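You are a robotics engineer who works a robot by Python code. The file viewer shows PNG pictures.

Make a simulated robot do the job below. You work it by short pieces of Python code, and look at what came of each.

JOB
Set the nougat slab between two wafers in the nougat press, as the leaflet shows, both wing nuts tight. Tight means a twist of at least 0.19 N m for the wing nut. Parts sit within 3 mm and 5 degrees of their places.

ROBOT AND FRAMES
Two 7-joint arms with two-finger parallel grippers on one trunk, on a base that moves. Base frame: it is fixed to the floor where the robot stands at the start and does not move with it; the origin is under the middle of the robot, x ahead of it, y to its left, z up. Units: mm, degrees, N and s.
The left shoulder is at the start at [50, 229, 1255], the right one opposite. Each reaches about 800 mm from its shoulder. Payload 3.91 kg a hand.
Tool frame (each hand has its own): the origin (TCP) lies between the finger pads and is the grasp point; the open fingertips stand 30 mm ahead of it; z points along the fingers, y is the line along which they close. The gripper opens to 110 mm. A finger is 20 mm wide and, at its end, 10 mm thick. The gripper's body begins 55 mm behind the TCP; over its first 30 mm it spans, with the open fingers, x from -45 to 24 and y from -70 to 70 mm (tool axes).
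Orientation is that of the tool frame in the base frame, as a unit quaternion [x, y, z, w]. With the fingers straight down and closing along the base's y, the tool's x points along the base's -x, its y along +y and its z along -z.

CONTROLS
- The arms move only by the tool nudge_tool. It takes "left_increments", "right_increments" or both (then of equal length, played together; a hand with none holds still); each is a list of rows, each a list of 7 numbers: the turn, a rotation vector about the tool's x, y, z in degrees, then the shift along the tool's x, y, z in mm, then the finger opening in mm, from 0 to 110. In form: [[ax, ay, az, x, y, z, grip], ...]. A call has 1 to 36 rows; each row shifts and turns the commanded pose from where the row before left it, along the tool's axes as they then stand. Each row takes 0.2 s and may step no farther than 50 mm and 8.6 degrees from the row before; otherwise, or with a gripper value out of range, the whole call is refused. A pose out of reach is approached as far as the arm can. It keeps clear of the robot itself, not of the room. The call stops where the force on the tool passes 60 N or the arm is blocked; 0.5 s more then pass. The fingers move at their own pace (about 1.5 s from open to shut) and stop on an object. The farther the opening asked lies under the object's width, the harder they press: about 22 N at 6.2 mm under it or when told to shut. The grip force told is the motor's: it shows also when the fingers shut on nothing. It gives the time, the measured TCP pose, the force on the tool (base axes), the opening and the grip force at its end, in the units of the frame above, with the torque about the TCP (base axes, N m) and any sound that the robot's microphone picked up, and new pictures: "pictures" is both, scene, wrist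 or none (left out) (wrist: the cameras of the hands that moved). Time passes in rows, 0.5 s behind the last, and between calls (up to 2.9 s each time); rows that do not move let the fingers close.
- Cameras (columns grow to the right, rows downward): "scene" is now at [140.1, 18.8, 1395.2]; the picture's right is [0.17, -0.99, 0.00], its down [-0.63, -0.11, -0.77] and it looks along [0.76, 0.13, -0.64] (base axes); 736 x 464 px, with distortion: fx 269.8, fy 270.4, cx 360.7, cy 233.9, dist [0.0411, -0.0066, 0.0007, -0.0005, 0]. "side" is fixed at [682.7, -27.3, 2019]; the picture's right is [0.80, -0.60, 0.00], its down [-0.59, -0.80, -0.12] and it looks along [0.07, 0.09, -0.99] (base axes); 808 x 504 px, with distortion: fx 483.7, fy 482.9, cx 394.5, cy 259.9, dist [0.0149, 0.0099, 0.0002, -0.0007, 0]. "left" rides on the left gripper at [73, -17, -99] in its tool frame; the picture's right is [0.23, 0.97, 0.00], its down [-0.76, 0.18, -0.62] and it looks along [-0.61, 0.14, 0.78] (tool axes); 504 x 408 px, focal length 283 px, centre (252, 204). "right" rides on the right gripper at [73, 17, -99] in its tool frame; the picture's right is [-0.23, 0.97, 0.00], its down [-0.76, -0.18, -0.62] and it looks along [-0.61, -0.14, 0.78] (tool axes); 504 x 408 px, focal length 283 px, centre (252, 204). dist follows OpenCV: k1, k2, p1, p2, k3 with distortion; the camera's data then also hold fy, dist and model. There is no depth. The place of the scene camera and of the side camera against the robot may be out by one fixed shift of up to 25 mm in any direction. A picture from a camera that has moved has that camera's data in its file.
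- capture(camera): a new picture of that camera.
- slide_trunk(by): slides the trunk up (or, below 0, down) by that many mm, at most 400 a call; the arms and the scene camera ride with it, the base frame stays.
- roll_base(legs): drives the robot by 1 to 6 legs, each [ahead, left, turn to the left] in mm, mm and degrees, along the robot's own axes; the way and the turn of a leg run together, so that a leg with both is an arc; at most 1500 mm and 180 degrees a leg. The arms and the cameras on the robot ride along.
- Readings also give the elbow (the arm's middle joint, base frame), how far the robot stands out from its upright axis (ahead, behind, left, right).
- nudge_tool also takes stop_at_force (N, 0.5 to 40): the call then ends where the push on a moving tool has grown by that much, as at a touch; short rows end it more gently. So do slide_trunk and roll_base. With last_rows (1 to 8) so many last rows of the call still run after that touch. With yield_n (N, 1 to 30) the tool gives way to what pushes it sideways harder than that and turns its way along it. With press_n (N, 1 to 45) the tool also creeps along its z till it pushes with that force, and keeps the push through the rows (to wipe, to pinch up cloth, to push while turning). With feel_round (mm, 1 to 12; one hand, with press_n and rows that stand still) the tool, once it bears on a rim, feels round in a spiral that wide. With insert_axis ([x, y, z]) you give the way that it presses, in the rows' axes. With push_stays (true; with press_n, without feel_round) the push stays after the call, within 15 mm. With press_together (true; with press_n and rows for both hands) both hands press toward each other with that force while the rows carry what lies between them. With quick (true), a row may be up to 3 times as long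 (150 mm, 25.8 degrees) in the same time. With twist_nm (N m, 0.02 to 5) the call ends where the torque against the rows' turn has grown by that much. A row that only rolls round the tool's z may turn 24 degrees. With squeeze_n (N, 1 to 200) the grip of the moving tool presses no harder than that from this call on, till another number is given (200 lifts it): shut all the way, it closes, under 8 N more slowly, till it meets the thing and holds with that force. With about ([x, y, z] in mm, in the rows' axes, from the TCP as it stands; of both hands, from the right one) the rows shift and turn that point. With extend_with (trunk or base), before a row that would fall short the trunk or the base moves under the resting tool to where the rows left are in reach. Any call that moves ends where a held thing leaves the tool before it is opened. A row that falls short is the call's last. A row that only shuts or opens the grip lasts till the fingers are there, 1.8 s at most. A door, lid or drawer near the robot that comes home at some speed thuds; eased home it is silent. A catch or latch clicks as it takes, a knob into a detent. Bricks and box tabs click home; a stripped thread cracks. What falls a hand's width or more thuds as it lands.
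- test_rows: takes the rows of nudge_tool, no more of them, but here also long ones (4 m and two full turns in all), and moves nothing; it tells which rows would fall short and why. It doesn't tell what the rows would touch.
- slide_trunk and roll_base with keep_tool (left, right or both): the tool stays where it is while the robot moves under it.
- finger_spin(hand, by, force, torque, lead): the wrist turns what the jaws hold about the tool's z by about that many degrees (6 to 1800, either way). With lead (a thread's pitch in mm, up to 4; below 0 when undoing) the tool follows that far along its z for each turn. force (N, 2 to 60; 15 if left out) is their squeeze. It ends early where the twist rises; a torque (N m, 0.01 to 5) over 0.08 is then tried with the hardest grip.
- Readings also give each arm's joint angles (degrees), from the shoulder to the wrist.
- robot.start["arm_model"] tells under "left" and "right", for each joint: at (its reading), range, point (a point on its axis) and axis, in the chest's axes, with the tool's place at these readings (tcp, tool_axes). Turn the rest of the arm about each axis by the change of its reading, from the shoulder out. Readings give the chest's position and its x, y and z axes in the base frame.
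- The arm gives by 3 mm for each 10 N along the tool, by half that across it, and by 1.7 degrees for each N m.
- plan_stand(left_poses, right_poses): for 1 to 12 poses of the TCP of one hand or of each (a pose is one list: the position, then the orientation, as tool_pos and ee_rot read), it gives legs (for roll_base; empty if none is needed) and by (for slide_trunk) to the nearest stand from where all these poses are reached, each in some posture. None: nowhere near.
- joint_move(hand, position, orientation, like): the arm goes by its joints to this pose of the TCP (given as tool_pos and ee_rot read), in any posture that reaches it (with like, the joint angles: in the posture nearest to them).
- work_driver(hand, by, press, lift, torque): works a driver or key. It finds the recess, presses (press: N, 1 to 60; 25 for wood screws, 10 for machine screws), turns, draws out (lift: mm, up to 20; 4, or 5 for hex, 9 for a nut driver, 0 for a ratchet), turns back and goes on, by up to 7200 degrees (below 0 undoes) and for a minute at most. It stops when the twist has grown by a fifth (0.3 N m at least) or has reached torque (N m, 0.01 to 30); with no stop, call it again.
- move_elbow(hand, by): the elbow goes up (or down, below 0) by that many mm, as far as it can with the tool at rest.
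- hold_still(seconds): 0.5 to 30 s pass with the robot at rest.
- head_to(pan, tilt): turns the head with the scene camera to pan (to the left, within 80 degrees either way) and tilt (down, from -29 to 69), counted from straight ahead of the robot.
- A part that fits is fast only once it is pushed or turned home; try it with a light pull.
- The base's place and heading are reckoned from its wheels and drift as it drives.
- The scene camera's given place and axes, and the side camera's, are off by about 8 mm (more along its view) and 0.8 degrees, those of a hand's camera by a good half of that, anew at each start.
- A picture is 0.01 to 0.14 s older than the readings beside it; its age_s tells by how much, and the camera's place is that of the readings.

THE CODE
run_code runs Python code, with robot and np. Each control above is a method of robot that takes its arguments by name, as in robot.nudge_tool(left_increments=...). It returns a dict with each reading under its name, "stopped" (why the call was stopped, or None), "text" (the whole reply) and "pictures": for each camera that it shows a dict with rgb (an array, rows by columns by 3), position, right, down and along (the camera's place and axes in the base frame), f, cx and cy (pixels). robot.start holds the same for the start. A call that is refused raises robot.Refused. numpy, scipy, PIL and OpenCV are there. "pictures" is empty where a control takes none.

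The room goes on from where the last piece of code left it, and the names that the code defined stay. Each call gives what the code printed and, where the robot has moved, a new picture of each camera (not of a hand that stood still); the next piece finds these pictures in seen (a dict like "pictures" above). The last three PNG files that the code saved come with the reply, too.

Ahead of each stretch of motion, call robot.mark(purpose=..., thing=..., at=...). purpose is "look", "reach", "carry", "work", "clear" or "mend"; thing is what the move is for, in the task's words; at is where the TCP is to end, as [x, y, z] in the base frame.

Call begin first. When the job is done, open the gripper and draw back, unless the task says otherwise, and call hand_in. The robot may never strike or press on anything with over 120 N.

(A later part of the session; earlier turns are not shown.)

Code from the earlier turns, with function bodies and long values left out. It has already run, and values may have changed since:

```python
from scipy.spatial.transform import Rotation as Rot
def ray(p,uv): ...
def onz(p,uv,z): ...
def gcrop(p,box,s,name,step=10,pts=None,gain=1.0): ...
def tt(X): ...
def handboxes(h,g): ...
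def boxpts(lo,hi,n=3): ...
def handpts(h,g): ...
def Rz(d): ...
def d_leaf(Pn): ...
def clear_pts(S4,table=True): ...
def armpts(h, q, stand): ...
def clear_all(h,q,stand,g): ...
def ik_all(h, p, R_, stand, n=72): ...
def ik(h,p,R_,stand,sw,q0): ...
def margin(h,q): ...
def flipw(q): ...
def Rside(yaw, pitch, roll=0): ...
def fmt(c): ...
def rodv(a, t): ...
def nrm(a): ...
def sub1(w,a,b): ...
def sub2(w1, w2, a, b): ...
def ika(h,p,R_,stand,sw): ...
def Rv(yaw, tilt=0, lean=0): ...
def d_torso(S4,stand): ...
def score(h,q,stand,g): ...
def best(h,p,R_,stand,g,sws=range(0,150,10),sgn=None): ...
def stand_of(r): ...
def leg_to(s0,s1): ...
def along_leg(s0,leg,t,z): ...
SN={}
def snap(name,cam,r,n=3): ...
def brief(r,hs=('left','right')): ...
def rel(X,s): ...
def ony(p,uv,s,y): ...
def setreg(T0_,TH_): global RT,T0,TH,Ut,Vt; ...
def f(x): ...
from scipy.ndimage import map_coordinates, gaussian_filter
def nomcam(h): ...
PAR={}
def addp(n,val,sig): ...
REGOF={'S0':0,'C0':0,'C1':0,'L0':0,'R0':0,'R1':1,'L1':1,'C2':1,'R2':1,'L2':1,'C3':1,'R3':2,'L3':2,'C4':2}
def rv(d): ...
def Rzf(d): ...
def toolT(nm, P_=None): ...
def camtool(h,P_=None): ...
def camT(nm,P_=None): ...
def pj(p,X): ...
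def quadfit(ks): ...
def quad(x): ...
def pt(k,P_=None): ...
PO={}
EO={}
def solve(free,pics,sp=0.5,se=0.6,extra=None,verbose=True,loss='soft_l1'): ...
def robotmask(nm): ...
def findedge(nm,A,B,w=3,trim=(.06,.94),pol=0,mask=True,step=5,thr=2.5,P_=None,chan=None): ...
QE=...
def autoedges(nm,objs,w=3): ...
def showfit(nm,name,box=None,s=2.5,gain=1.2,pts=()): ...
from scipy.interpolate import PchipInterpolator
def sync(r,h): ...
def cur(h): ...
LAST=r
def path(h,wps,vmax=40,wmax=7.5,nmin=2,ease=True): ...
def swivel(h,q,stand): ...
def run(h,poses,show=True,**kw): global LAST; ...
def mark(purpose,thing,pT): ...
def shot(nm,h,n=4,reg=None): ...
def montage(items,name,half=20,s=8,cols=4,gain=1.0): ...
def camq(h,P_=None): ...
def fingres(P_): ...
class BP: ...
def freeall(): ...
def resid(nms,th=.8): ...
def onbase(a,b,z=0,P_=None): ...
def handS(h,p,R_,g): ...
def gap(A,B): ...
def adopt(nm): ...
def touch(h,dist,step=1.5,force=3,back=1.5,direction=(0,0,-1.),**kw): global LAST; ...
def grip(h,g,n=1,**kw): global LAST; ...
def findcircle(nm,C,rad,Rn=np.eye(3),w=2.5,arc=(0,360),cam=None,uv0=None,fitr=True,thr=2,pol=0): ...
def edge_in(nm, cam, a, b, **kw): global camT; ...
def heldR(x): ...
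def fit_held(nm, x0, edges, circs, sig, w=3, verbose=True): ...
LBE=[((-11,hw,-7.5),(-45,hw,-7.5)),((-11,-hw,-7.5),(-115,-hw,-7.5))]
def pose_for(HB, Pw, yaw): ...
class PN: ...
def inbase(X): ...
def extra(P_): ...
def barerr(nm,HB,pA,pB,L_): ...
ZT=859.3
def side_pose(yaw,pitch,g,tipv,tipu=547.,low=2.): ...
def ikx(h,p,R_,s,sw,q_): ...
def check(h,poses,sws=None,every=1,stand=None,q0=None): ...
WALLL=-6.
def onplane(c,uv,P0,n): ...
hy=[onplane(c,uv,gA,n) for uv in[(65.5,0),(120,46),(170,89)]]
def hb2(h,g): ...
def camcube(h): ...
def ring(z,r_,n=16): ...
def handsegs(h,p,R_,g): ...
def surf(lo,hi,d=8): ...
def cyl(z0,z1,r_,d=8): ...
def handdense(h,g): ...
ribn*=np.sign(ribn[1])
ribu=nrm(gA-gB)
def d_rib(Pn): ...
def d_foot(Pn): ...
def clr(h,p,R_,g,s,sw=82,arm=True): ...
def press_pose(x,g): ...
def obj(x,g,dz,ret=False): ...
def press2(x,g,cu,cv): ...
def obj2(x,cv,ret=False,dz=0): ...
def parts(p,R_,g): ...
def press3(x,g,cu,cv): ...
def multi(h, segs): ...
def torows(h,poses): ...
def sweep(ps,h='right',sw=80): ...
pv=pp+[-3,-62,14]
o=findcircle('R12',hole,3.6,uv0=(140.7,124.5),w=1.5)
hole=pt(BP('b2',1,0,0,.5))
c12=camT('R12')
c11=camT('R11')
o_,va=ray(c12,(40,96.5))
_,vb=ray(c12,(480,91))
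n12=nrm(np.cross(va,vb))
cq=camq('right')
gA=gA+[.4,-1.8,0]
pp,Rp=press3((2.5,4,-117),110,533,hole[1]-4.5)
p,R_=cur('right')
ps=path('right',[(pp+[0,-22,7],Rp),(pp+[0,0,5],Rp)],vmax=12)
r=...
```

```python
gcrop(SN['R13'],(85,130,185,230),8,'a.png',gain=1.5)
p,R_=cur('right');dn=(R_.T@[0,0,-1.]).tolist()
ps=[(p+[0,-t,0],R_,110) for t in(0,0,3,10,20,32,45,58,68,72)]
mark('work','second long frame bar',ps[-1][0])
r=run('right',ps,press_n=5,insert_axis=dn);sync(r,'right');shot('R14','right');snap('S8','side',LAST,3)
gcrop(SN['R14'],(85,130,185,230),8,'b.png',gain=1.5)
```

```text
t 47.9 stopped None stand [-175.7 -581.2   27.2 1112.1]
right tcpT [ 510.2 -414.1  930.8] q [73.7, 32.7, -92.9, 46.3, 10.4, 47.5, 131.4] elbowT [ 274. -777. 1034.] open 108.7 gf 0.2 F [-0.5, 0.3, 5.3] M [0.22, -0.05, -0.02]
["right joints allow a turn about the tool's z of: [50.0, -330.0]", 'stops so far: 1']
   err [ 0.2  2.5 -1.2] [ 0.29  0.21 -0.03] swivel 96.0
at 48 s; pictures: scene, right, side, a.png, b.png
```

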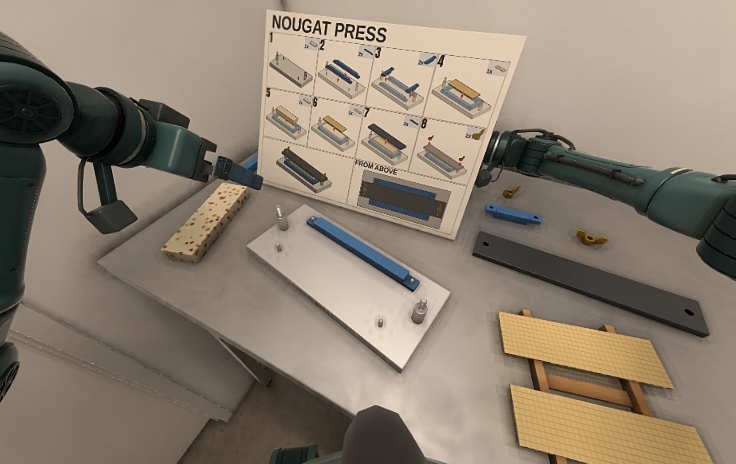

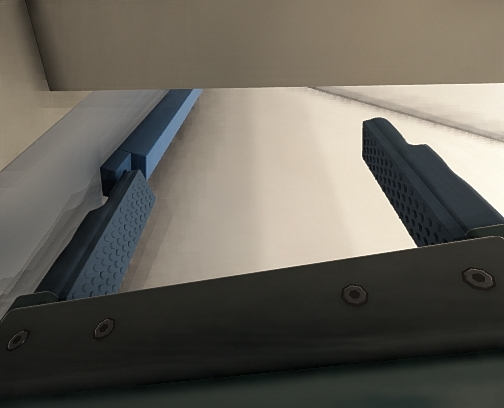

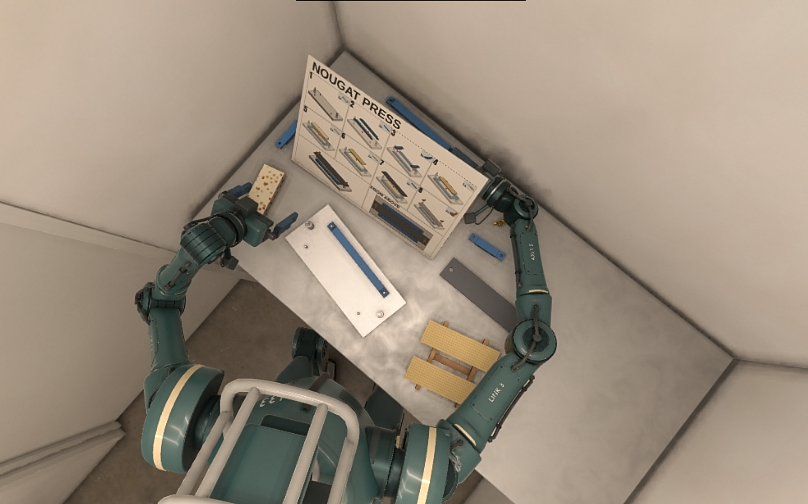

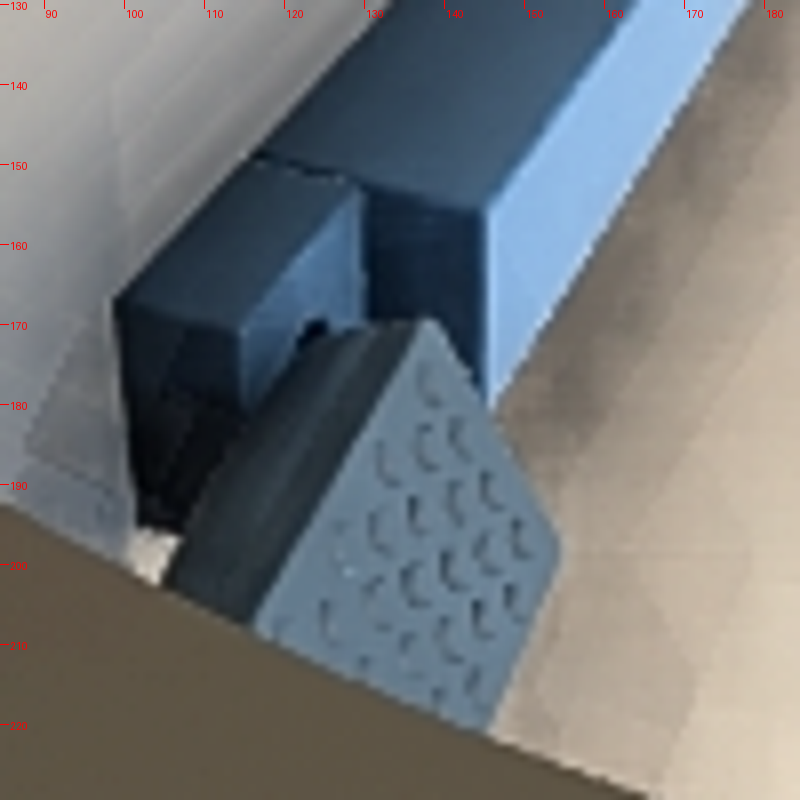

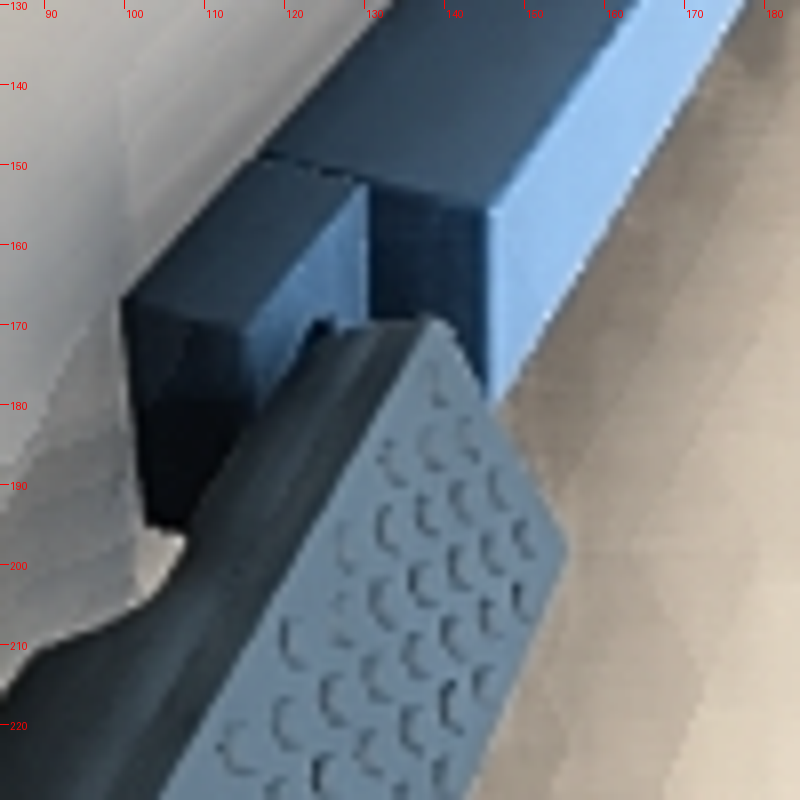

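```python
cS=camT('S0')
NA=np.array([onz(cS,uv,877) for uv in[(492.3,223),(510.3,219.3)]]);NB=np.array([onz(cS,uv,877) for uv in[(521,273.3),(535,286.8)]]);print(NA,NB)
def d_seg(Pn,A,B,hw,ztop):
    d=(B-A)[:2];t=np.clip((Pn[:,:2]-A[:2])@d/(d@d),0,1);h=np.maximum(np.linalg.norm(Pn[:,:2]-A[:2]-t[:,None]*d,axis=1)-hw,0)
    return np.hypot(h,np.maximum(Pn[:,2]-ztop,0))
SMALL={'nutA':(NA[0],NA[1],3,881),'nutAh':(PAR['nutA'],PAR['nutA']+.1,9,870),'nutB':(NB[0],NB[1],3,881),'nutBh':(PAR['nutB'],PAR['nutB']+.1,9,870),'sR':(pt(BP('sR',-1,0,0,0)),pt(BP('sR',1,0,0,0)),12,875),
 'plate':(PAR['plH1'],PAR['plH2'],32,869),'studL':(pt(PN(-1,0,0)),pt(PN(-1,0,0))+.1,9,930),'studR':(pt(PN(1,0,0)),pt(PN(1,0,0))+.1,9,930)}
def small(ps,h='right',held=None,skip=()):
    w={}
    for i,(p,R_,g) in enumerate(ps):
        F,B=handdense(h,g);S=np.vstack([F,B]+([np.c_[held,np.zeros(len(held))]] if held is not None else []));X=S[:,:3]@R_.T+p
        for k,o in SMALL.items():
            if k in skip: continue
            d=(d_seg(X,*o)-S[:,3]).min()
            if d<30: w[k]=min(w.get(k,(99,0)),(int(d),i))
        if held is not None:
            d=d_leaf(held@R_.T+p).min()
            if d<60: w['held.leaf']=min(w.get('held.leaf',(99,0)),(int(d),i))
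    print('small',w)
p,R_=cur('right');cpt=np.array([9,-65,27.]);c0=p+R_@cpt;print(c0)
from scipy.interpolate import CubicSpline
vv=np.linspace(c0[1],-835,400);uu=PchipInterpolator([-835,-760,-680,-620,-560,c0[1]],[468,495,522,533,535,c0[0]])(vv)
tail=c0[:2]+150*np.array([np.sin(np.radians(1.5)),np.cos(np.radians(1.5))]);yaws=[];mind=99;mw=0
for u,v in zip(uu,vv):
    d=tail-[u,v];d/=np.linalg.norm(d);tail=np.array([u,v])+150*d;yaws.append(np.degrees(np.arctan2(d[0],d[1])))
    X=np.c_[np.array([u,v])+np.linspace(0,213,30)[:,None]*d,np.full(30,870)];mind=min(mind,d_seg(X,*SMALL['nutA']).min()-9);mw=max(mw,X[:,0].max()+9)
yaws=np.array(yaws);print('end yaw',yaws[-1],'gap to nut',mind,'max u',mw)
w_=np.r_[0,.15,.4,.7,np.ones(16),.7,.4,.15];idx=(np.cumsum(w_)/w_.sum()*399).round().astype(int)
ps=[]
for i in idx:
    Ri=Rz(-(yaws[i]-yaws[0]))@R_;ps.append((np.array([uu[i],vv[i],c0[2]])-Ri@cpt,Ri,110))
sweep(ps,sw=95);small(ps);check('right',ps,sws=[95]);print(robot.test_rows(right_increments=torows('right',ps))['text'])
```

```text
[[ 459.37 -572.71  877.  ]
 [ 493.52 -599.68  877.  ]] [[ 409.11 -698.63  877.  ]
 [ 405.2  -743.    877.  ]]
[ 532.84 -391.85  867.35]
end yaw 14.277791443572509 gap to nut 18.392138562249325 max u 547.4206024036184
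{'rib': (26, 0), 'wall': (13, 6), 'card': (50, 0), 'table': (14, 0), 'ftab': (3, 0), 'reach': (25, 0), 'forearm': (112, 0), 'elbowtab': (104, 0)}
small {'nutA': (13, 6), 'nutAh': (27, 5), 'sR': (24, 3), 'nutB': (18, 9), 'nutBh': (29, 10)}
 sw 95 rows 23 margin (36, 7) D 577 qend [-20.  78.   4.  69.  -2.  71. 133.] {'fing.back': (19, 5), 'fing.table': (4, 0), 'body.back': (13, 5), 'body.table': (13, 0)}
every row is in reach
at 48 s; pictures: scene, side
```

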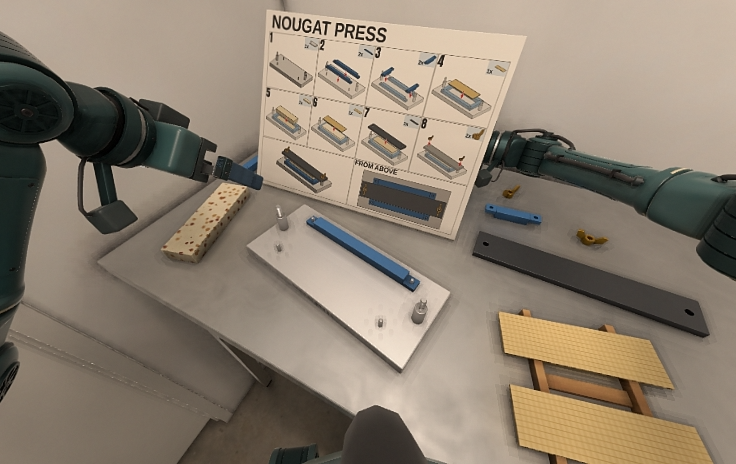

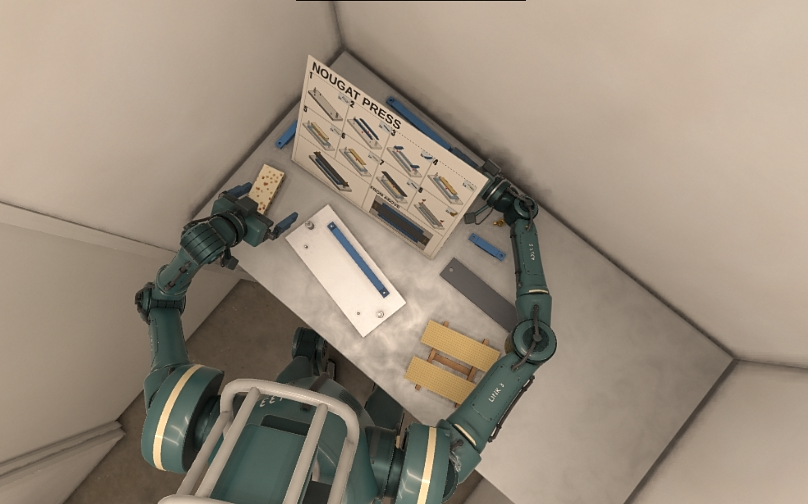

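```python
vv=np.linspace(c0[1],-795,400);uu=PchipInterpolator([-795,-735,-670,-615,-560,c0[1]],[476,498,520,531,534,c0[0]])(vv)
tail=c0[:2]+150*np.array([np.sin(np.radians(1.5)),np.cos(np.radians(1.5))]);yaws=[];mind=99
for u,v in zip(uu,vv):
    d=tail-[u,v];d/=np.linalg.norm(d);tail=np.array([u,v])+150*d;yaws.append(np.degrees(np.arctan2(d[0],d[1])))
    X=np.c_[np.array([u,v])+np.linspace(0,213,30)[:,None]*d,np.full(30,870)];mind=min(mind,d_seg(X,*SMALL['nutA']).min()-9)
yaws=np.array(yaws);print('end yaw',yaws[-1],'gap to nut',mind)
w_=np.r_[0,.15,.4,.7,np.ones(19),.7,.4,.15];idx=(np.cumsum(w_)/w_.sum()*399).round().astype(int)
ps=[]
for i in idx:
    Ri=Rz(-(yaws[i]-yaws[0]))@R_;ps.append((np.array([uu[i],vv[i],c0[2]])-Ri@cpt,Ri,110))
small(ps);assert mind>9
mark('work','second long frame bar',ps[-1][0])
r=run('right',ps,press_n=5,insert_axis=(R_.T@[0,0,-1.]).tolist());sync(r,'right');shot('R15','right');shot('C12','scene');snap('S9','side',LAST,3);REGOF['S9']=0
gcrop(SN['R15'],(60,0,330,270),4,'b.png',gain=1.3)
```

```text
end yaw 13.313195308562623 gap to nut 15.032338268925706
small {'nutA': (12, 6), 'nutAh': (26, 5), 'sR': (24, 3), 'nutB': (18, 11), 'nutBh': (29, 12)}
t 53.5 stopped None stand [-175.6 -580.9   27.2 1112.1]
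right tcpT [ 449.8 -813.5  930. ] q [58.9, 86.7, -90.9, 71.7, 19.2, 67.7, 120.7] elbowT [  143. -1021.  1092.] open 109.1 gf 0.0 F [0.5, 1.3, 4.9] M [0.21, -0.1, 0.06]
["right joints allow a turn about the tool's z of: [50.0, -290.0]", 'stops so far: 1']
   err [ 0.5 -1.3 -0.8] [ 0.07 -0.12  0.05] swivel 116.0
at 54 s; pictures: scene, right, side, b.png
```

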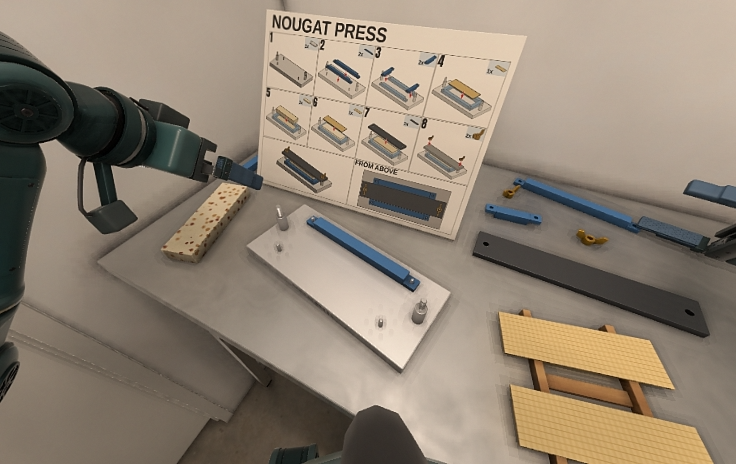

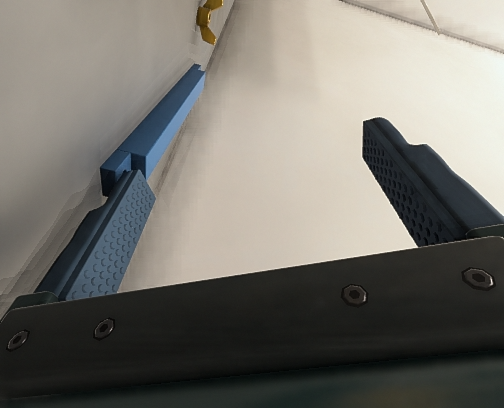

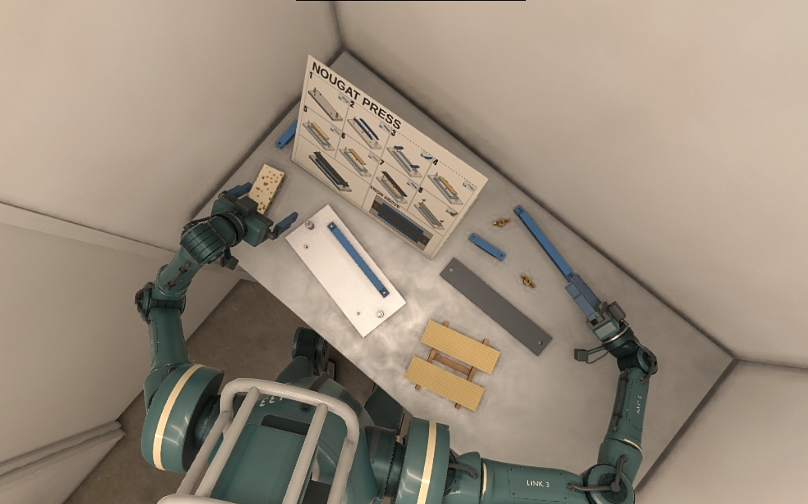

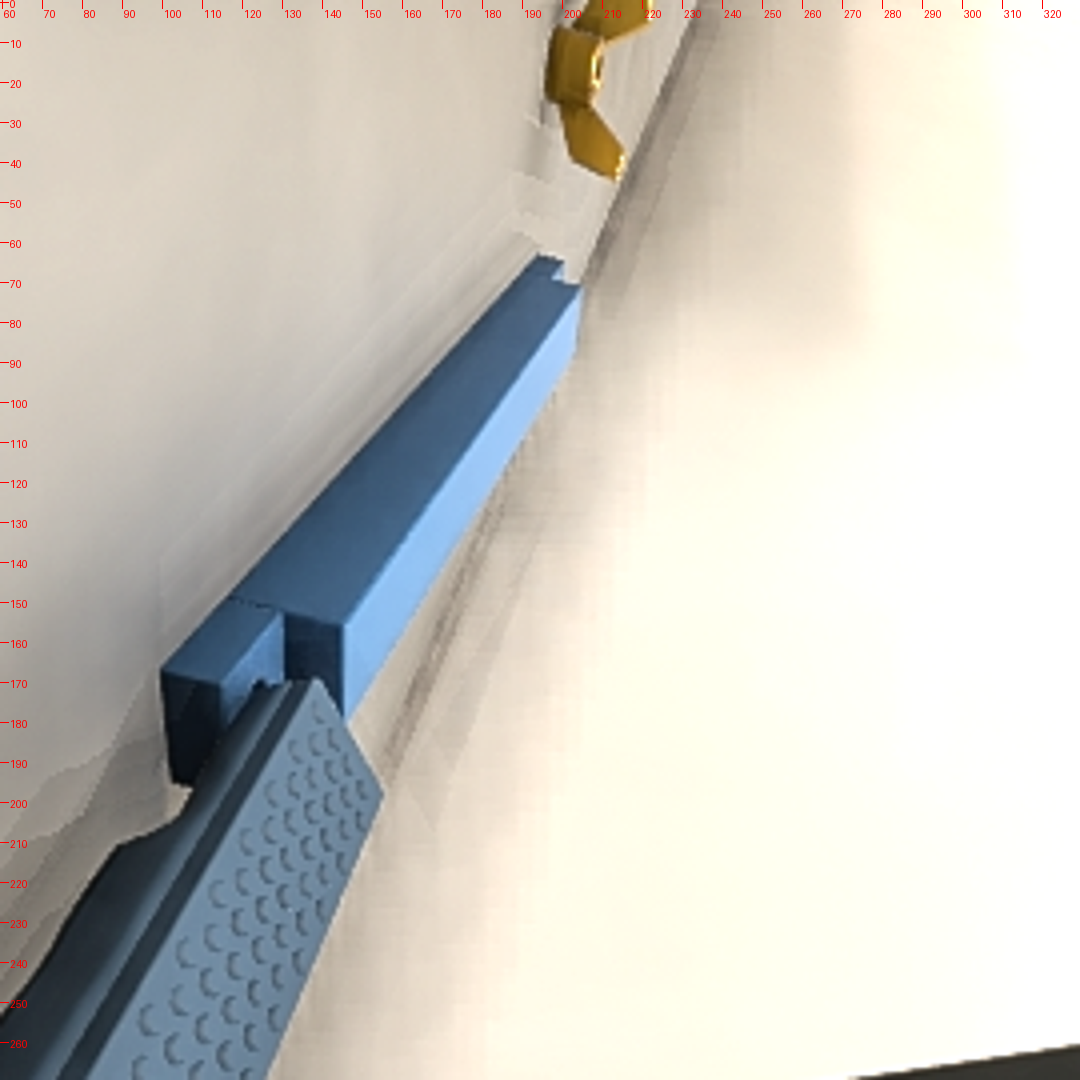

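```python
addp('b2n',[502,-694,-104],20);addp('n_S9',np.zeros(6),1e-3)
PO['R15']={BP('b2n',1,1,-1,0):(99.3,166.2),BP('b2n',1,1,1,0):(102.3,195),BP('b2n',1,-1,-1,1):(145.3,155.7),BP('b2n',-1,1,-1,1):(204.2,70.7),BP('b2n',-1,-1,-1,0):(194,62.7)}
EO['C12']=autoedges('C12',list(QE),2)
solve(['b2n','n_C12'],['R15','C12'],verbose=False);print(PAR['b2n'])
o1=findcircle('S9',pt(BP('b2n',-1,0,0,.5)),3.6,w=1.5);print(o1,pj(camT('S9'),pt(BP('b2n',-1,0,0,.5))))
ks=[BP('b2n',-1,0,0,.5),BP('b2n',1,0,0,.5),BP('b2n',-1,1,-1,1),BP('b2n',1,-1,1,1)]
showfit('S9','a.png',box=(485,195,605,305),s=7,pts=ks);showfit('C12','b.png',box=(495,165,665,255),s=7,pts=ks)
b=PAR['b2n'];g2=Rzf(b[2])@np.array([39.5,0,0])+[b[0],b[1],0];Rg2=Rv(b[2]+180);print(g2)
p,R_=cur('right')
def mid(Ra,Rb,t): return Ra@Rot.from_rotvec(Rot.from_matrix(Ra.T@Rb).as_rotvec()*t).as_matrix()
ps=path('right',[(p+[0,0,14],R_,110),(p+[-4,10,42],mid(R_,Rg2,.2),36),((g2[0]-28,g2[1]-30,955),mid(R_,Rg2,.65),36),((g2[0]-2,g2[1],ZT+30+32),Rg2,36)],vmax=30,wmax=8)
sweep(ps,sw=100);small(ps);check('right',ps,sws=[85,100,116]);print(robot.test_rows(right_increments=torows('right',ps))['text'])
```

```text
[ 501.99 -696.81 -104.33]
((np.float64(517.66), np.float64(210.59)), np.float64(3.3), 0.05, 25) [[518.28 209.99]]
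[ 492.22 -735.08    0.  ]
{'rib': (265, 14), 'wall': (22, 14), 'card': (183, 14), 'table': (24, 0), 'ftab': (14, 0), 'reach': (85, 14), 'forearm': (210, 14), 'elbowtab': (128, 0)}
small {}
 sw 85 rows 15 margin (21, 6) D 517 qend [ 83.  59. -79.  72. -95.  94. 144.] {'fing.table': (15, 0), 'body.table': (23, 0), 'body.back': (21, 14)}
 sw 100 rows 15 margin (28, 7) D 517 qend [  98.   59. -103.   72.  -84.   85.  144.] {'fing.table': (15, 0), 'body.table': (23, 0), 'body.back': (21, 14)}
 sw 116 rows 15 margin (-21, 3) D 517 qend [ 113.   55. -128.   72.  -71.   77.  142.] {'fing.table': (14, 0), 'body.table': (22, 0), 'body.back': (21, 14)}
every row is in reach
at 54 s; pictures: scene, side, a.png, b.png
```

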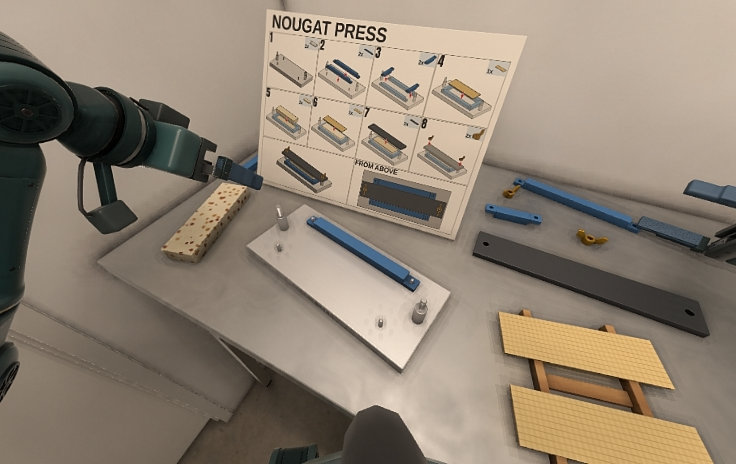

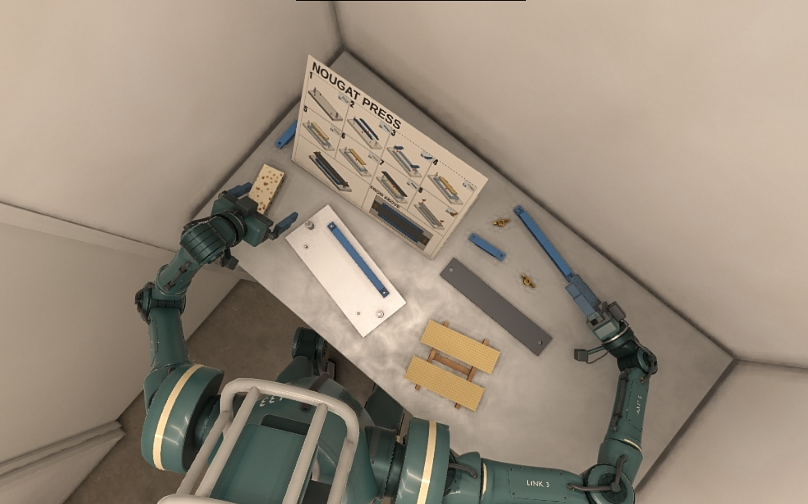

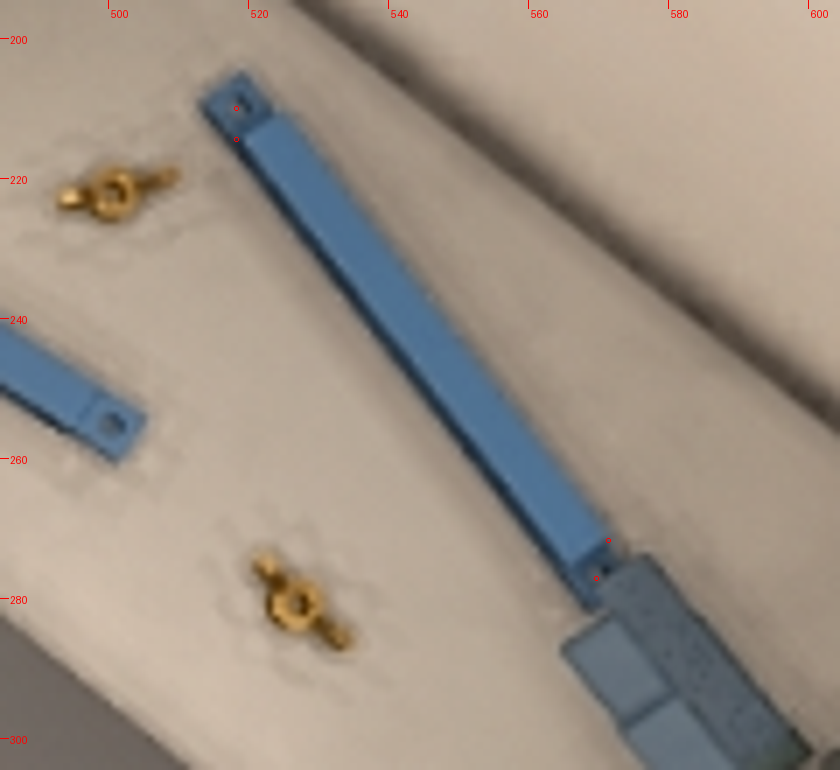

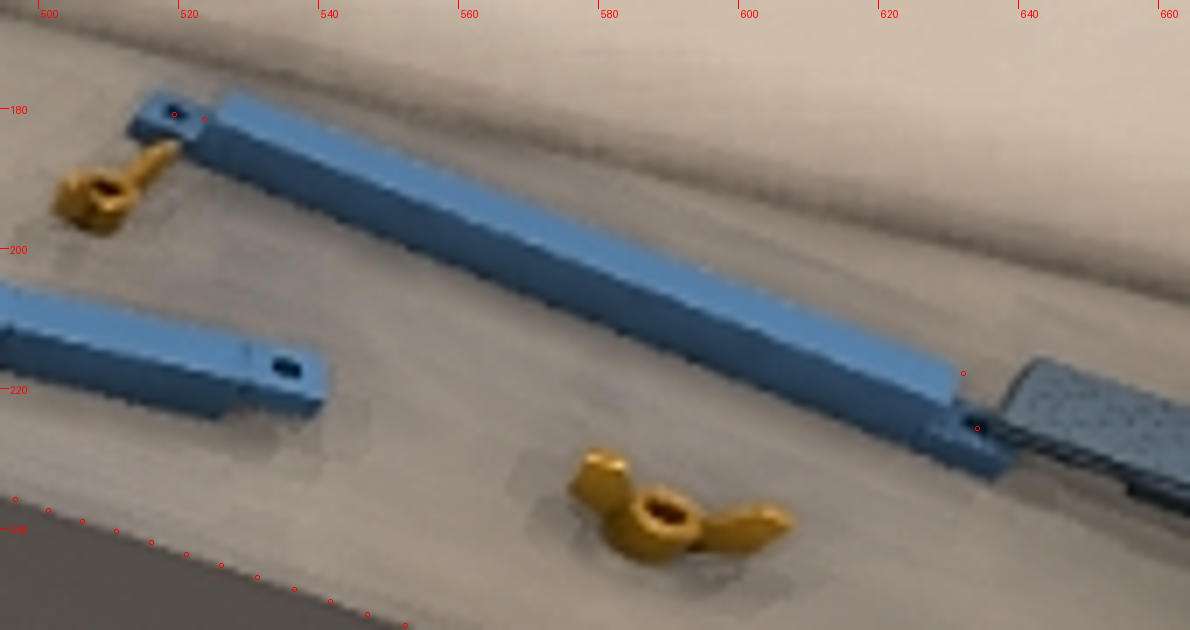

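```python
def lag(ps,g0,rate=12):
    out=[];g=g0
    for p,R_,gt in ps: g+=np.clip(gt-g,-rate,rate);out.append((p,R_,g))
    return out
sweep(lag(ps,110),sw=100);small(lag(ps,110))
mark('reach','second long frame bar',[g2[0],g2[1],ZT+31])
r=run('right',ps);shot('R16','right');shot('C13','scene')
showfit('R16','a.png',pts=[BP('b2n',1,0,0,.5),BP('b2n',1,-1,1,1),BP('b2n',1,-1,-1,1),'nutA','nutB'])
```

```text
{'rib': (265, 14), 'wall': (22, 14), 'card': (183, 14), 'table': (24, 0), 'ftab': (14, 0), 'reach': (85, 14), 'forearm': (210, 14), 'elbowtab': (128, 0)}
small {}
t 57.0 stopped None stand [-174.6 -581.9   27.2 1110.6]
right tcpT [ 490.4 -736.7  919.9] q [88.9, 59.4, -88.6, 71.9, -90.8, 90.7, 143.9] elbowT [ 247. -914. 1108.] open 35.5 gf 0.1 F [0.0, 0.3, 0.1] M [0.0, 0.02, 0.0]
["right joints allow a turn about the tool's z of: [20.0, -310.0]", 'stops so far: 1']
   err [ 0.2 -1.7 -1.4] [-0.33  0.34  0.17] swivel 89.0
at 57 s; pictures: scene, right, side, a.png
```

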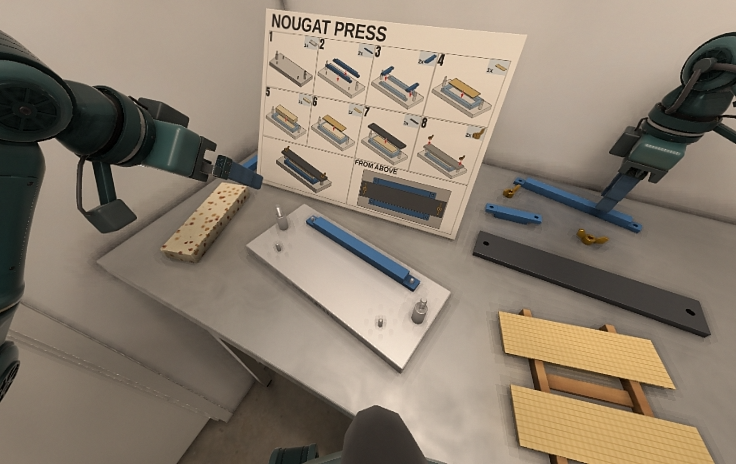

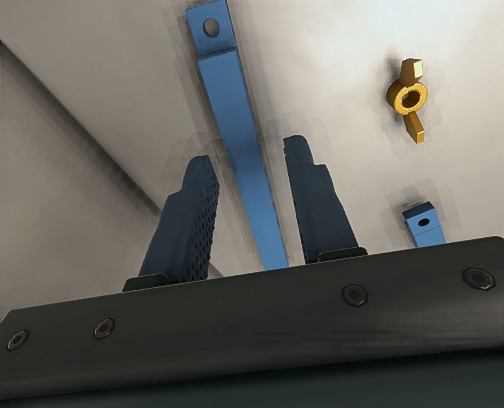

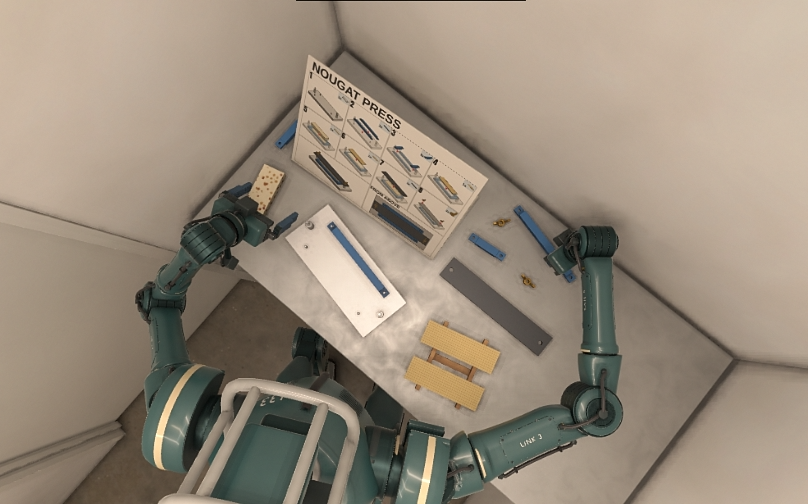

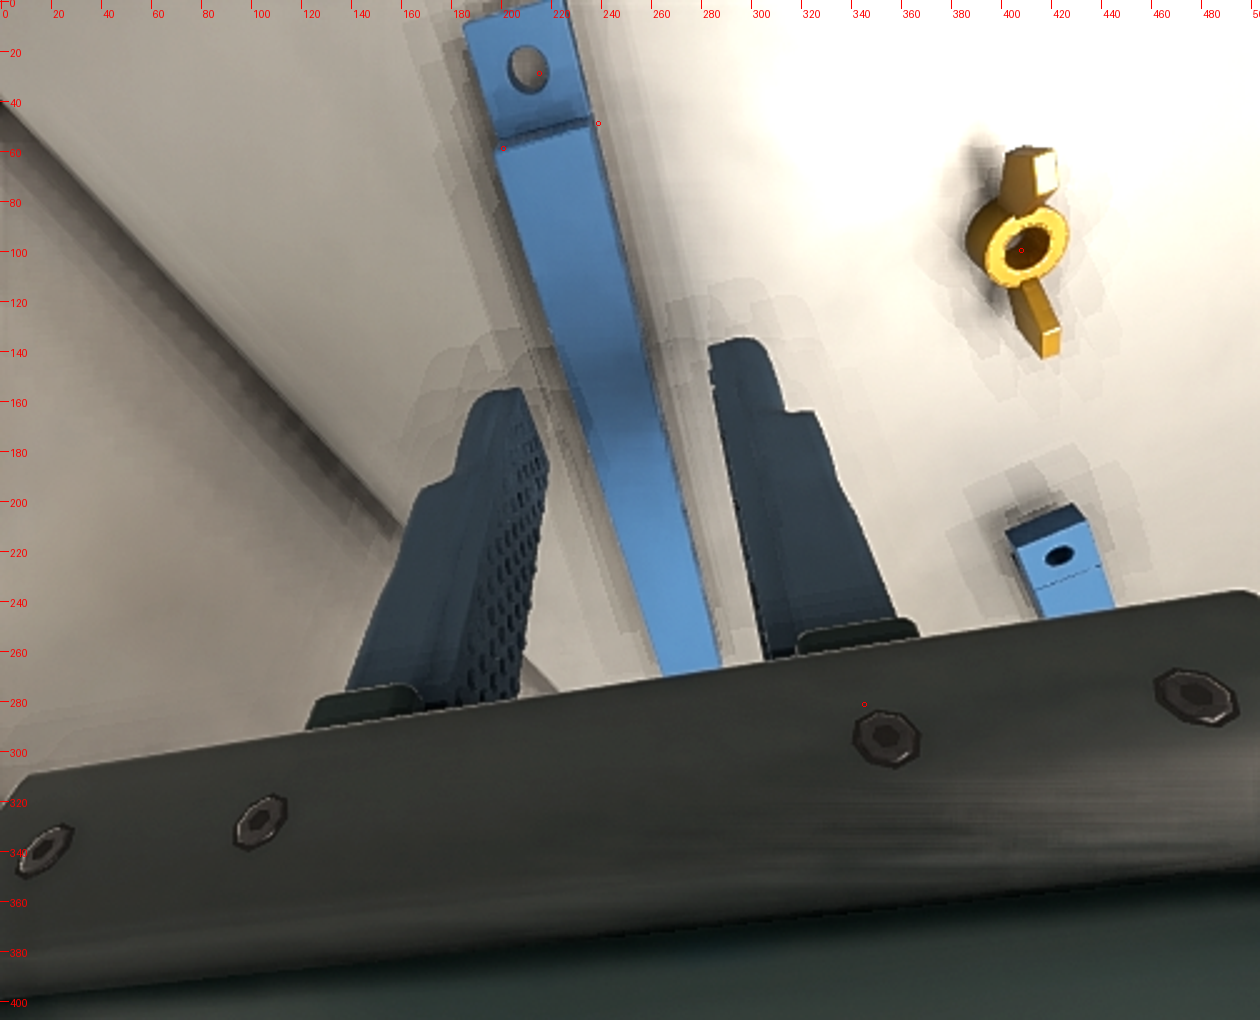

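```python
o=findcircle('R16',pt(BP('b2n',1,0,0,.5)),3.6,uv0=(210.5,27));o2=findcircle('R16',PAR['nutB'],4.4,uv0=(410,98.3));o3=findcircle('R16',pt(BP('sR',1,0,0,1)),3.6,uv0=(423,221.5),w=1.5);print(o,o2,o3)
PO['R16']={BP('b2n',1,0,0,.5):o[0],'nutB':o2[0],BP('sR',1,0,0,1):o3[0]}
solve(['b2n','n_R16'],['R15','R16'],verbose=False)
EO['R16']=[e for e in[findedge('R16',BP('b2n',-1,1,b_,1),BP('b2n',1,-1,b_,1),3,mask=False,trim=(.28,.98)) for b_ in(-1,1)] if e]
PO['R15']={};solve(['b2n','n_R16'],['R16'],se=.25);resid(['R16'],.3);print(PAR['n_R16']);adopt('R16')
b=PAR['b2n'];g2=Rzf(b[2])@np.array([37.5,0,0])+[b[0],b[1],0];Rg2=Rv(b[2]+180)
ps=path('right',[((g2[0],g2[1],ZT+30+16),Rg2,32),((g2[0],g2[1],ZT+30+2.2),Rg2,32)],vmax=12)
r=run('right',ps);r=grip('right',0);shot('R17','right')
HB=fit_held('R17',[61.6,-.3,24,0,0],LBE,[((0,0,0),3.6,None)],np.array([3,3,.3,2,.2]))
```

```text
((np.float64(210.78), np.float64(27.59)), np.float64(3.81), 0.1, 48) ((np.float64(410.34), np.float64(99.0)), np.float64(4.42), 0.1, 48) ((np.float64(423.27), np.float64(221.99)), np.float64(3.49), 0.08, 48)
cost 2.9 n 50
b2n [ 503.98 -697.97 -104.24] +- [0.5  0.59 0.13]
R16 {BP('b2n', 1, 0, 0, 0.5): [-0.5, 0.1], 'nutB': [0.0, 0.3], BP('sR', 1, 0, 0, 1): [-0.2, -0.4]} [0.02]
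[ 0.52  0.43 -1.11 -0.01 -0.01 -0.01]
adopt shift [ 0.32 -1.38 -2.61] [-0.36  0.31  0.13]
t 58.1 stopped None stand [-174.5 -581.8   27.2 1110.6]
right tcpT [ 495.2 -733.9  890.6] q [85.7, 58.7, -89.0, 70.7, -91.4, 86.7, 143.5] elbowT [ 250. -908. 1098.] open 31.6 gf 0.0 F [0.4, -0.5, 0.5] M [-0.02, -0.03, -0.02]
["right joints allow a turn about the tool's z of: [30.0, -310.0]", 'stops so far: 1']
   err [ 0.4  0.4 -0.9] [-0.2  -0.12 -0.08] swivel 91.0
t 58.9 stopped None stand [-174.5 -581.9   27.2 1110.6]
right tcpT [ 493.9 -734.1  891.2] q [85.8, 58.7, -89.0, 70.7, -91.4, 86.8, 143.5] elbowT [ 250. -909. 1101.] open 17.2 gf 21.7 F [0.1, -0.8, -0.4] M [0.01, 0.03, -0.02]
["right joints allow a turn about the tool's z of: [30.0, -310.0]", 'stops so far: 1']
held [61.59 -0.   24.    0.09  0.  ] +- [0.07 0.07 0.26 0.11 0.2 ] cost 3.5 [15, 31] [(np.float64(3.75), 0.09, 48)]
at 59 s; pictures: scene, right, side
```

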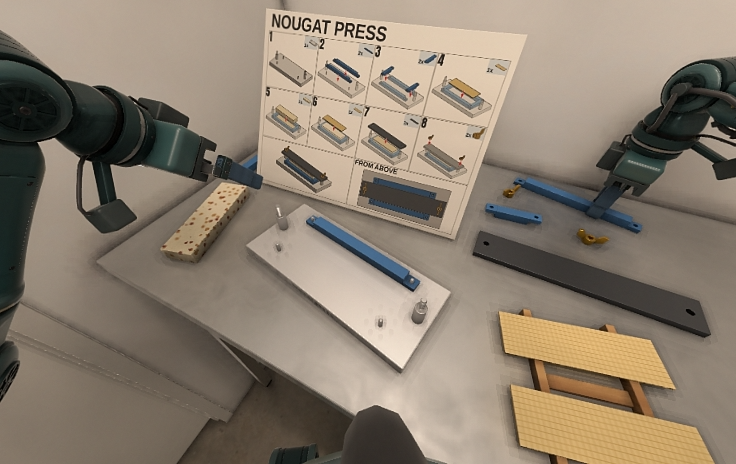

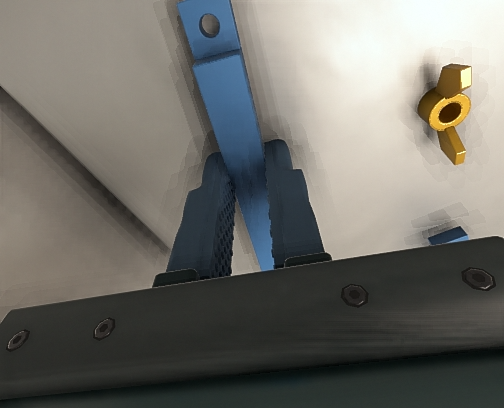

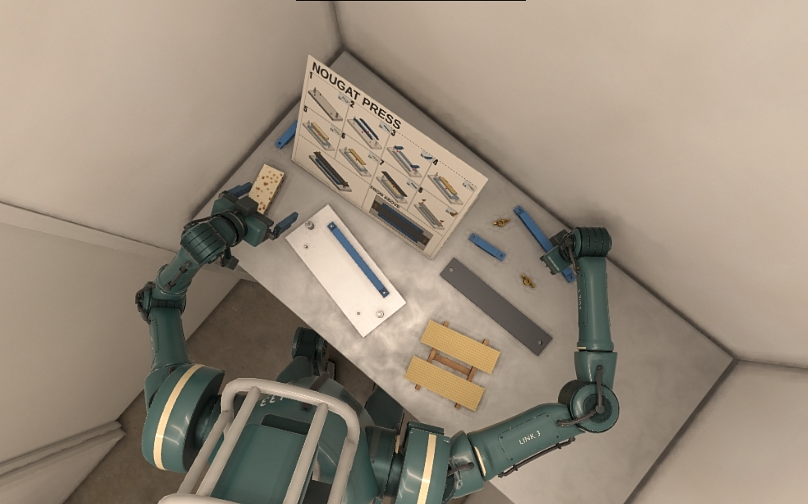

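```python
LEAF=np.array([PAR[k] for k in('leafBL','leafBR','leafTR','leafTL')])
for nm in('L3','L2','L1'):
    c=camT(nm);print(nm,pj(c,[[200,-13,ZT],[400,-13,ZT],[200,-8,ZT],[200,-3,ZT]]).round().tolist())
c=camT('L3');a=SN['L3']['rgb'].astype(float).mean(2)
for u in(200,260):
    vs=np.arange(-20,12,2.);uv=pj(c,np.c_[np.full(len(vs),u),vs,np.full(len(vs),ZT)]);print(u,dict(zip(vs.astype(int).tolist(),map_coordinates(a,[uv[:,1],uv[:,0]],order=1).round().astype(int).tolist())))
cC=camT('C1');print('floor line',[onz(cC,uv,0).round(1) for uv in[(251.5,400),(251.5,420),(252,433)]],'right',[onz(cC,uv,0).round(1) for uv in[(494,326),(574,460)]])
def d_box(Pn,x,zt):
    q=np.abs((Pn-[x[0],x[1],0])@Rzf(x[2]));return np.sqrt(np.maximum(q[:,0]-x[3]/2,0)**2+np.maximum(q[:,1]-x[4]/2,0)**2+np.maximum(Pn[:,2]-zt,0)**2)
def d_footL(Pn):
    q=Pn-LEAF[0];return np.sqrt(np.maximum(q@ribn,0)**2+np.maximum(-(q@ribu),0)**2+np.maximum(Pn[:,2]-ZT-3,0)**2)
def RL(tilt,lean,yaw): return Rz(yaw)@rv([lean,0,0])@Rv(0,tilt)
def poseL(tilt,lean,yaw,off,g,low=1.5):
    R_=RL(tilt,lean,yaw);F,B=handdense('left',g);z=(F[:,:3]@R_.T)[:,2].min()
    p=np.array([0,0,ZT+low-z]);a=p+R_[:,2]*((ZT+9-p[2])/R_[2,2]);b=PAR['sL']
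    return p+[b[0]-off-a[0],b[1]-a[1],0],R_
def clrL(p,R_,g):
    F,B=handdense('left',g);S=np.vstack([F,B]);X=S[:,:3]@R_.T+p;r_=S[:,3]
    return dict(wall=(WALLL-X[:,1]-r_).min(),card=(d_leaf(X)-r_).min(),foot=(d_footL(X)-r_).min(),noug=(d_box(X,PAR['noug'],PAR['noug'][5])-r_).min())
WALLL=-7.
print(-RL(20,10,0)[:,2])
for tilt in(15,25,32):
    for lean,yaw in((8,0),(11,0),(14,0),(8,8),(4,14)):
        print(tilt,lean,yaw,[{k:round(v,1) for k,v in clrL(*poseL(tilt,lean,yaw,off,25),25).items() if v<25} for off in(6,12)])
```

```text
L3 [[439.0, 101.0], [320.0, 167.0], [443.0, 103.0], [448.0, 104.0]]
L2 [[479.0, 134.0], [371.0, 185.0], [484.0, 135.0], [488.0, 136.0]]
L1 [[383.0, 200.0], [312.0, 263.0], [385.0, 201.0], [387.0, 203.0]]
200 {-20: 121, -18: 118, -16: 116, -14: 112, -12: 66, -10: 67, -8: 65, -6: 70, -4: 78, -2: 80, 0: 96, 2: 101, 4: 106, 6: 108, 8: 106, 10: 108}
260 {-20: 114, -18: 112, -16: 109, -14: 102, -12: 74, -10: 75, -8: 72, -6: 75, -4: 82, -2: 83, 0: 91, 2: 99, 4: 100, 6: 106, 8: 105, 10: 105}
floor line [array([-4.7,  0.8,  0. ]), array([-77.4,  -1.7,   0. ]), array([-122. ,   -5.1,    0. ])] right [array([   37.2, -1204.8,     0. ]), array([ -491.7, -1202.2,     0. ])]
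[-0.34 -0.16  0.93]
15 8 0 [{'wall': np.float64(2.3), 'card': np.float64(3.4), 'foot': np.float64(18.9)}, {'wall': np.float64(2.3), 'card': np.float64(6.6), 'foot': np.float64(19.3)}]
15 11 0 [{'wall': np.float64(6.9), 'card': np.float64(2.4), 'foot': np.float64(18.8)}, {'wall': np.float64(6.9), 'card': np.float64(3.6), 'foot': np.float64(19.2)}]
15 14 0 [{'wall': np.float64(11.6), 'card': np.float64(0.0), 'foot': np.float64(18.7)}, {'wall': np.float64(11.6), 'card': np.float64(0.2), 'foot': np.float64(19.1)}]
15 8 8 [{'wall': np.float64(4.3), 'card': np.float64(0.0), 'foot': np.float64(18.8)}, {'wall': np.float64(4.3), 'card': np.float64(0.4), 'foot': np.float64(19.2)}]
15 4 14 [{'wall': np.float64(-1.5), 'card': np.float64(0.0), 'foot': np.float64(18.1)}, {'wall': np.float64(-1.5), 'card': np.float64(0.0), 'foot': np.float64(18.5)}]
25 8 0 [{'wall': np.float64(1.3), 'card': np.float64(7.6), 'foot': np.float64(19.4)}, {'wall': np.float64(1.3), 'card': np.float64(8.8), 'foot': np.float64(19.7)}]
25 11 0 [{'wall': np.float64(5.5), 'card': np.float64(4.9), 'foot': np.float64(19.2)}, {'wall': np.float64(5.5), 'card': np.float64(6.5), 'foot': np.float64(19.6)}]
25 14 0 [{'wall': np.float64(9.9), 'card': np.float64(2.2), 'foot': np.float64(18.9)}, {'wall': np.float64(9.9), 'card': np.float64(4.1), 'foot': np.float64(19.3)}]
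25 8 8 [{'wall': np.float64(6.5), 'card': np.float64(4.8), 'foot': np.float64(18.8)}, {'wall': np.float64(6.5), 'card': np.float64(6.3), 'foot': np.float64(19.1)}]
25 4 14 [{'wall': np.float64(2.3), 'card': np.float64(4.6), 'foot': np.float64(18.0)}, {'wall': np.float64(2.3), 'card': np.float64(8.1), 'foot': np.float64(18.4)}]
32 8 0 [{'wall': np.float64(0.4), 'card': np.float64(8.9), 'foot': np.float64(19.6)}, {'wall': np.float64(0.4), 'card': np.float64(9.8), 'foot': np.float64(20.0)}]
32 11 0 [{'wall': np.float64(4.2), 'card': np.float64(6.6), 'foot': np.float64(19.5)}, {'wall': np.float64(4.2), 'card': np.float64(7.9), 'foot': np.float64(19.9)}]
32 14 0 [{'wall': np.float64(8.3), 'card': np.float64(4.3), 'foot': np.float64(19.2)}, {'wall': np.float64(8.3), 'card': np.float64(6.0), 'foot': np.float64(19.6)}]
32 8 8 [{'wall': np.float64(7.9), 'card': np.float64(5.5), 'foot': np.float64(18.7)}, {'wall': np.float64(7.9), 'card': np.float64(7.1), 'foot': np.float64(19.1)}]
32 4 14 [{'wall': np.float64(4.9), 'card': np.float64(6.4), 'foot': np.float64(17.9)}, {'wall': np.float64(4.9), 'card': np.float64(7.9), 'foot': np.float64(18.3)}]
at 59 s; pictures: none, as the robot has not moved
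```

```python
from scipy.spatial import cKDTree
def dense(h,p,R_,g):
    F,B=handdense(h,g);S=np.vstack([F,B]);return np.c_[S[:,:3]@R_.T+p,S[:,3]]
def gap2(A,B):
    big=B[:,3]>0;t=cKDTree(B[~big,:3]);d=(t.query(A[:,:3])[0]-A[:,3]).min()
    return min(d,gap(A,B[big])) if big.any() else d
sync(LAST,'left');pL,RL0=cur('left');s=stand_of(LAST);qL=np.array(LAST['left_joint angles']);print(pL,swivel('left',qL,s))
gL,RgL=poseL(28,12,0,8,25);print(gL)
ph,Rh=pose_for(HB,pt(PN(-1,-1,1))+[0,0,7.5+7],PAR['base'][2])
for t,wp in[(0,(pL,RL0)),(1,((175,-135,985),mid(RL0,RgL,.3))),(2,((205,-105,965),mid(RL0,RgL,.7))),(3,((245,-72,930),RgL)),(4,(gL,RgL))]:
    p,R_=np.array(wp[0],float),wp[1];o={}
    for sw in(38,50,65,80,95):
        q=ikx('left',p,R_,s,sw,qL);c=clear_all('left',q,s,25);o[sw]=(int(c['arm']['left']),int(c['arm']['table']),int(margin('left',q).min()))
    q=ikx('left',p,R_,s,45,qL);SL=np.vstack([dense('left',p,R_,30),armpts('left',q,s)[2]])
    print(t,'D',int(ik_all('left',p,R_,s)[1]),o,'hands',[int(gap2(dense('right',ph+[0,0,dz],Rh,18),SL)) for dz in(-22,0,40)])
```

```text
[ 145.85 -175.91  997.8 ] 38.0
[298.73 -60.39 896.08]
0 D 308 {38: (39, 113, 13), 50: (9, 151, 17), 65: (-16, 198, 17), 80: (-29, 231, 17), 95: (-28, 249, 17)} hands [23, 15, 22]
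1 D 359 {38: (36, 105, 15), 50: (8, 142, 23), 65: (-16, 185, 28), 80: (-28, 219, 28), 95: (-28, 241, 28)} hands [37, 36, 37]
2 D 406 {38: (39, 89, 16), 50: (12, 123, 23), 65: (-11, 167, 32), 80: (-23, 202, 39), 95: (-24, 229, 39)} hands [60, 58, 69]
3 D 463 {38: (46, 72, 22), 50: (22, 102, 27), 65: (0, 142, 35), 80: (-12, 175, 44), 95: (-15, 203, 51)} hands [96, 87, 80]
4 D 517 {38: (58, 56, 32), 50: (41, 81, 36), 65: (22, 114, 43), 80: (10, 149, 50), 95: (6, 170, 52)} hands [95, 95, 104]
at 59 s; pictures: none, as the robot has not moved
```

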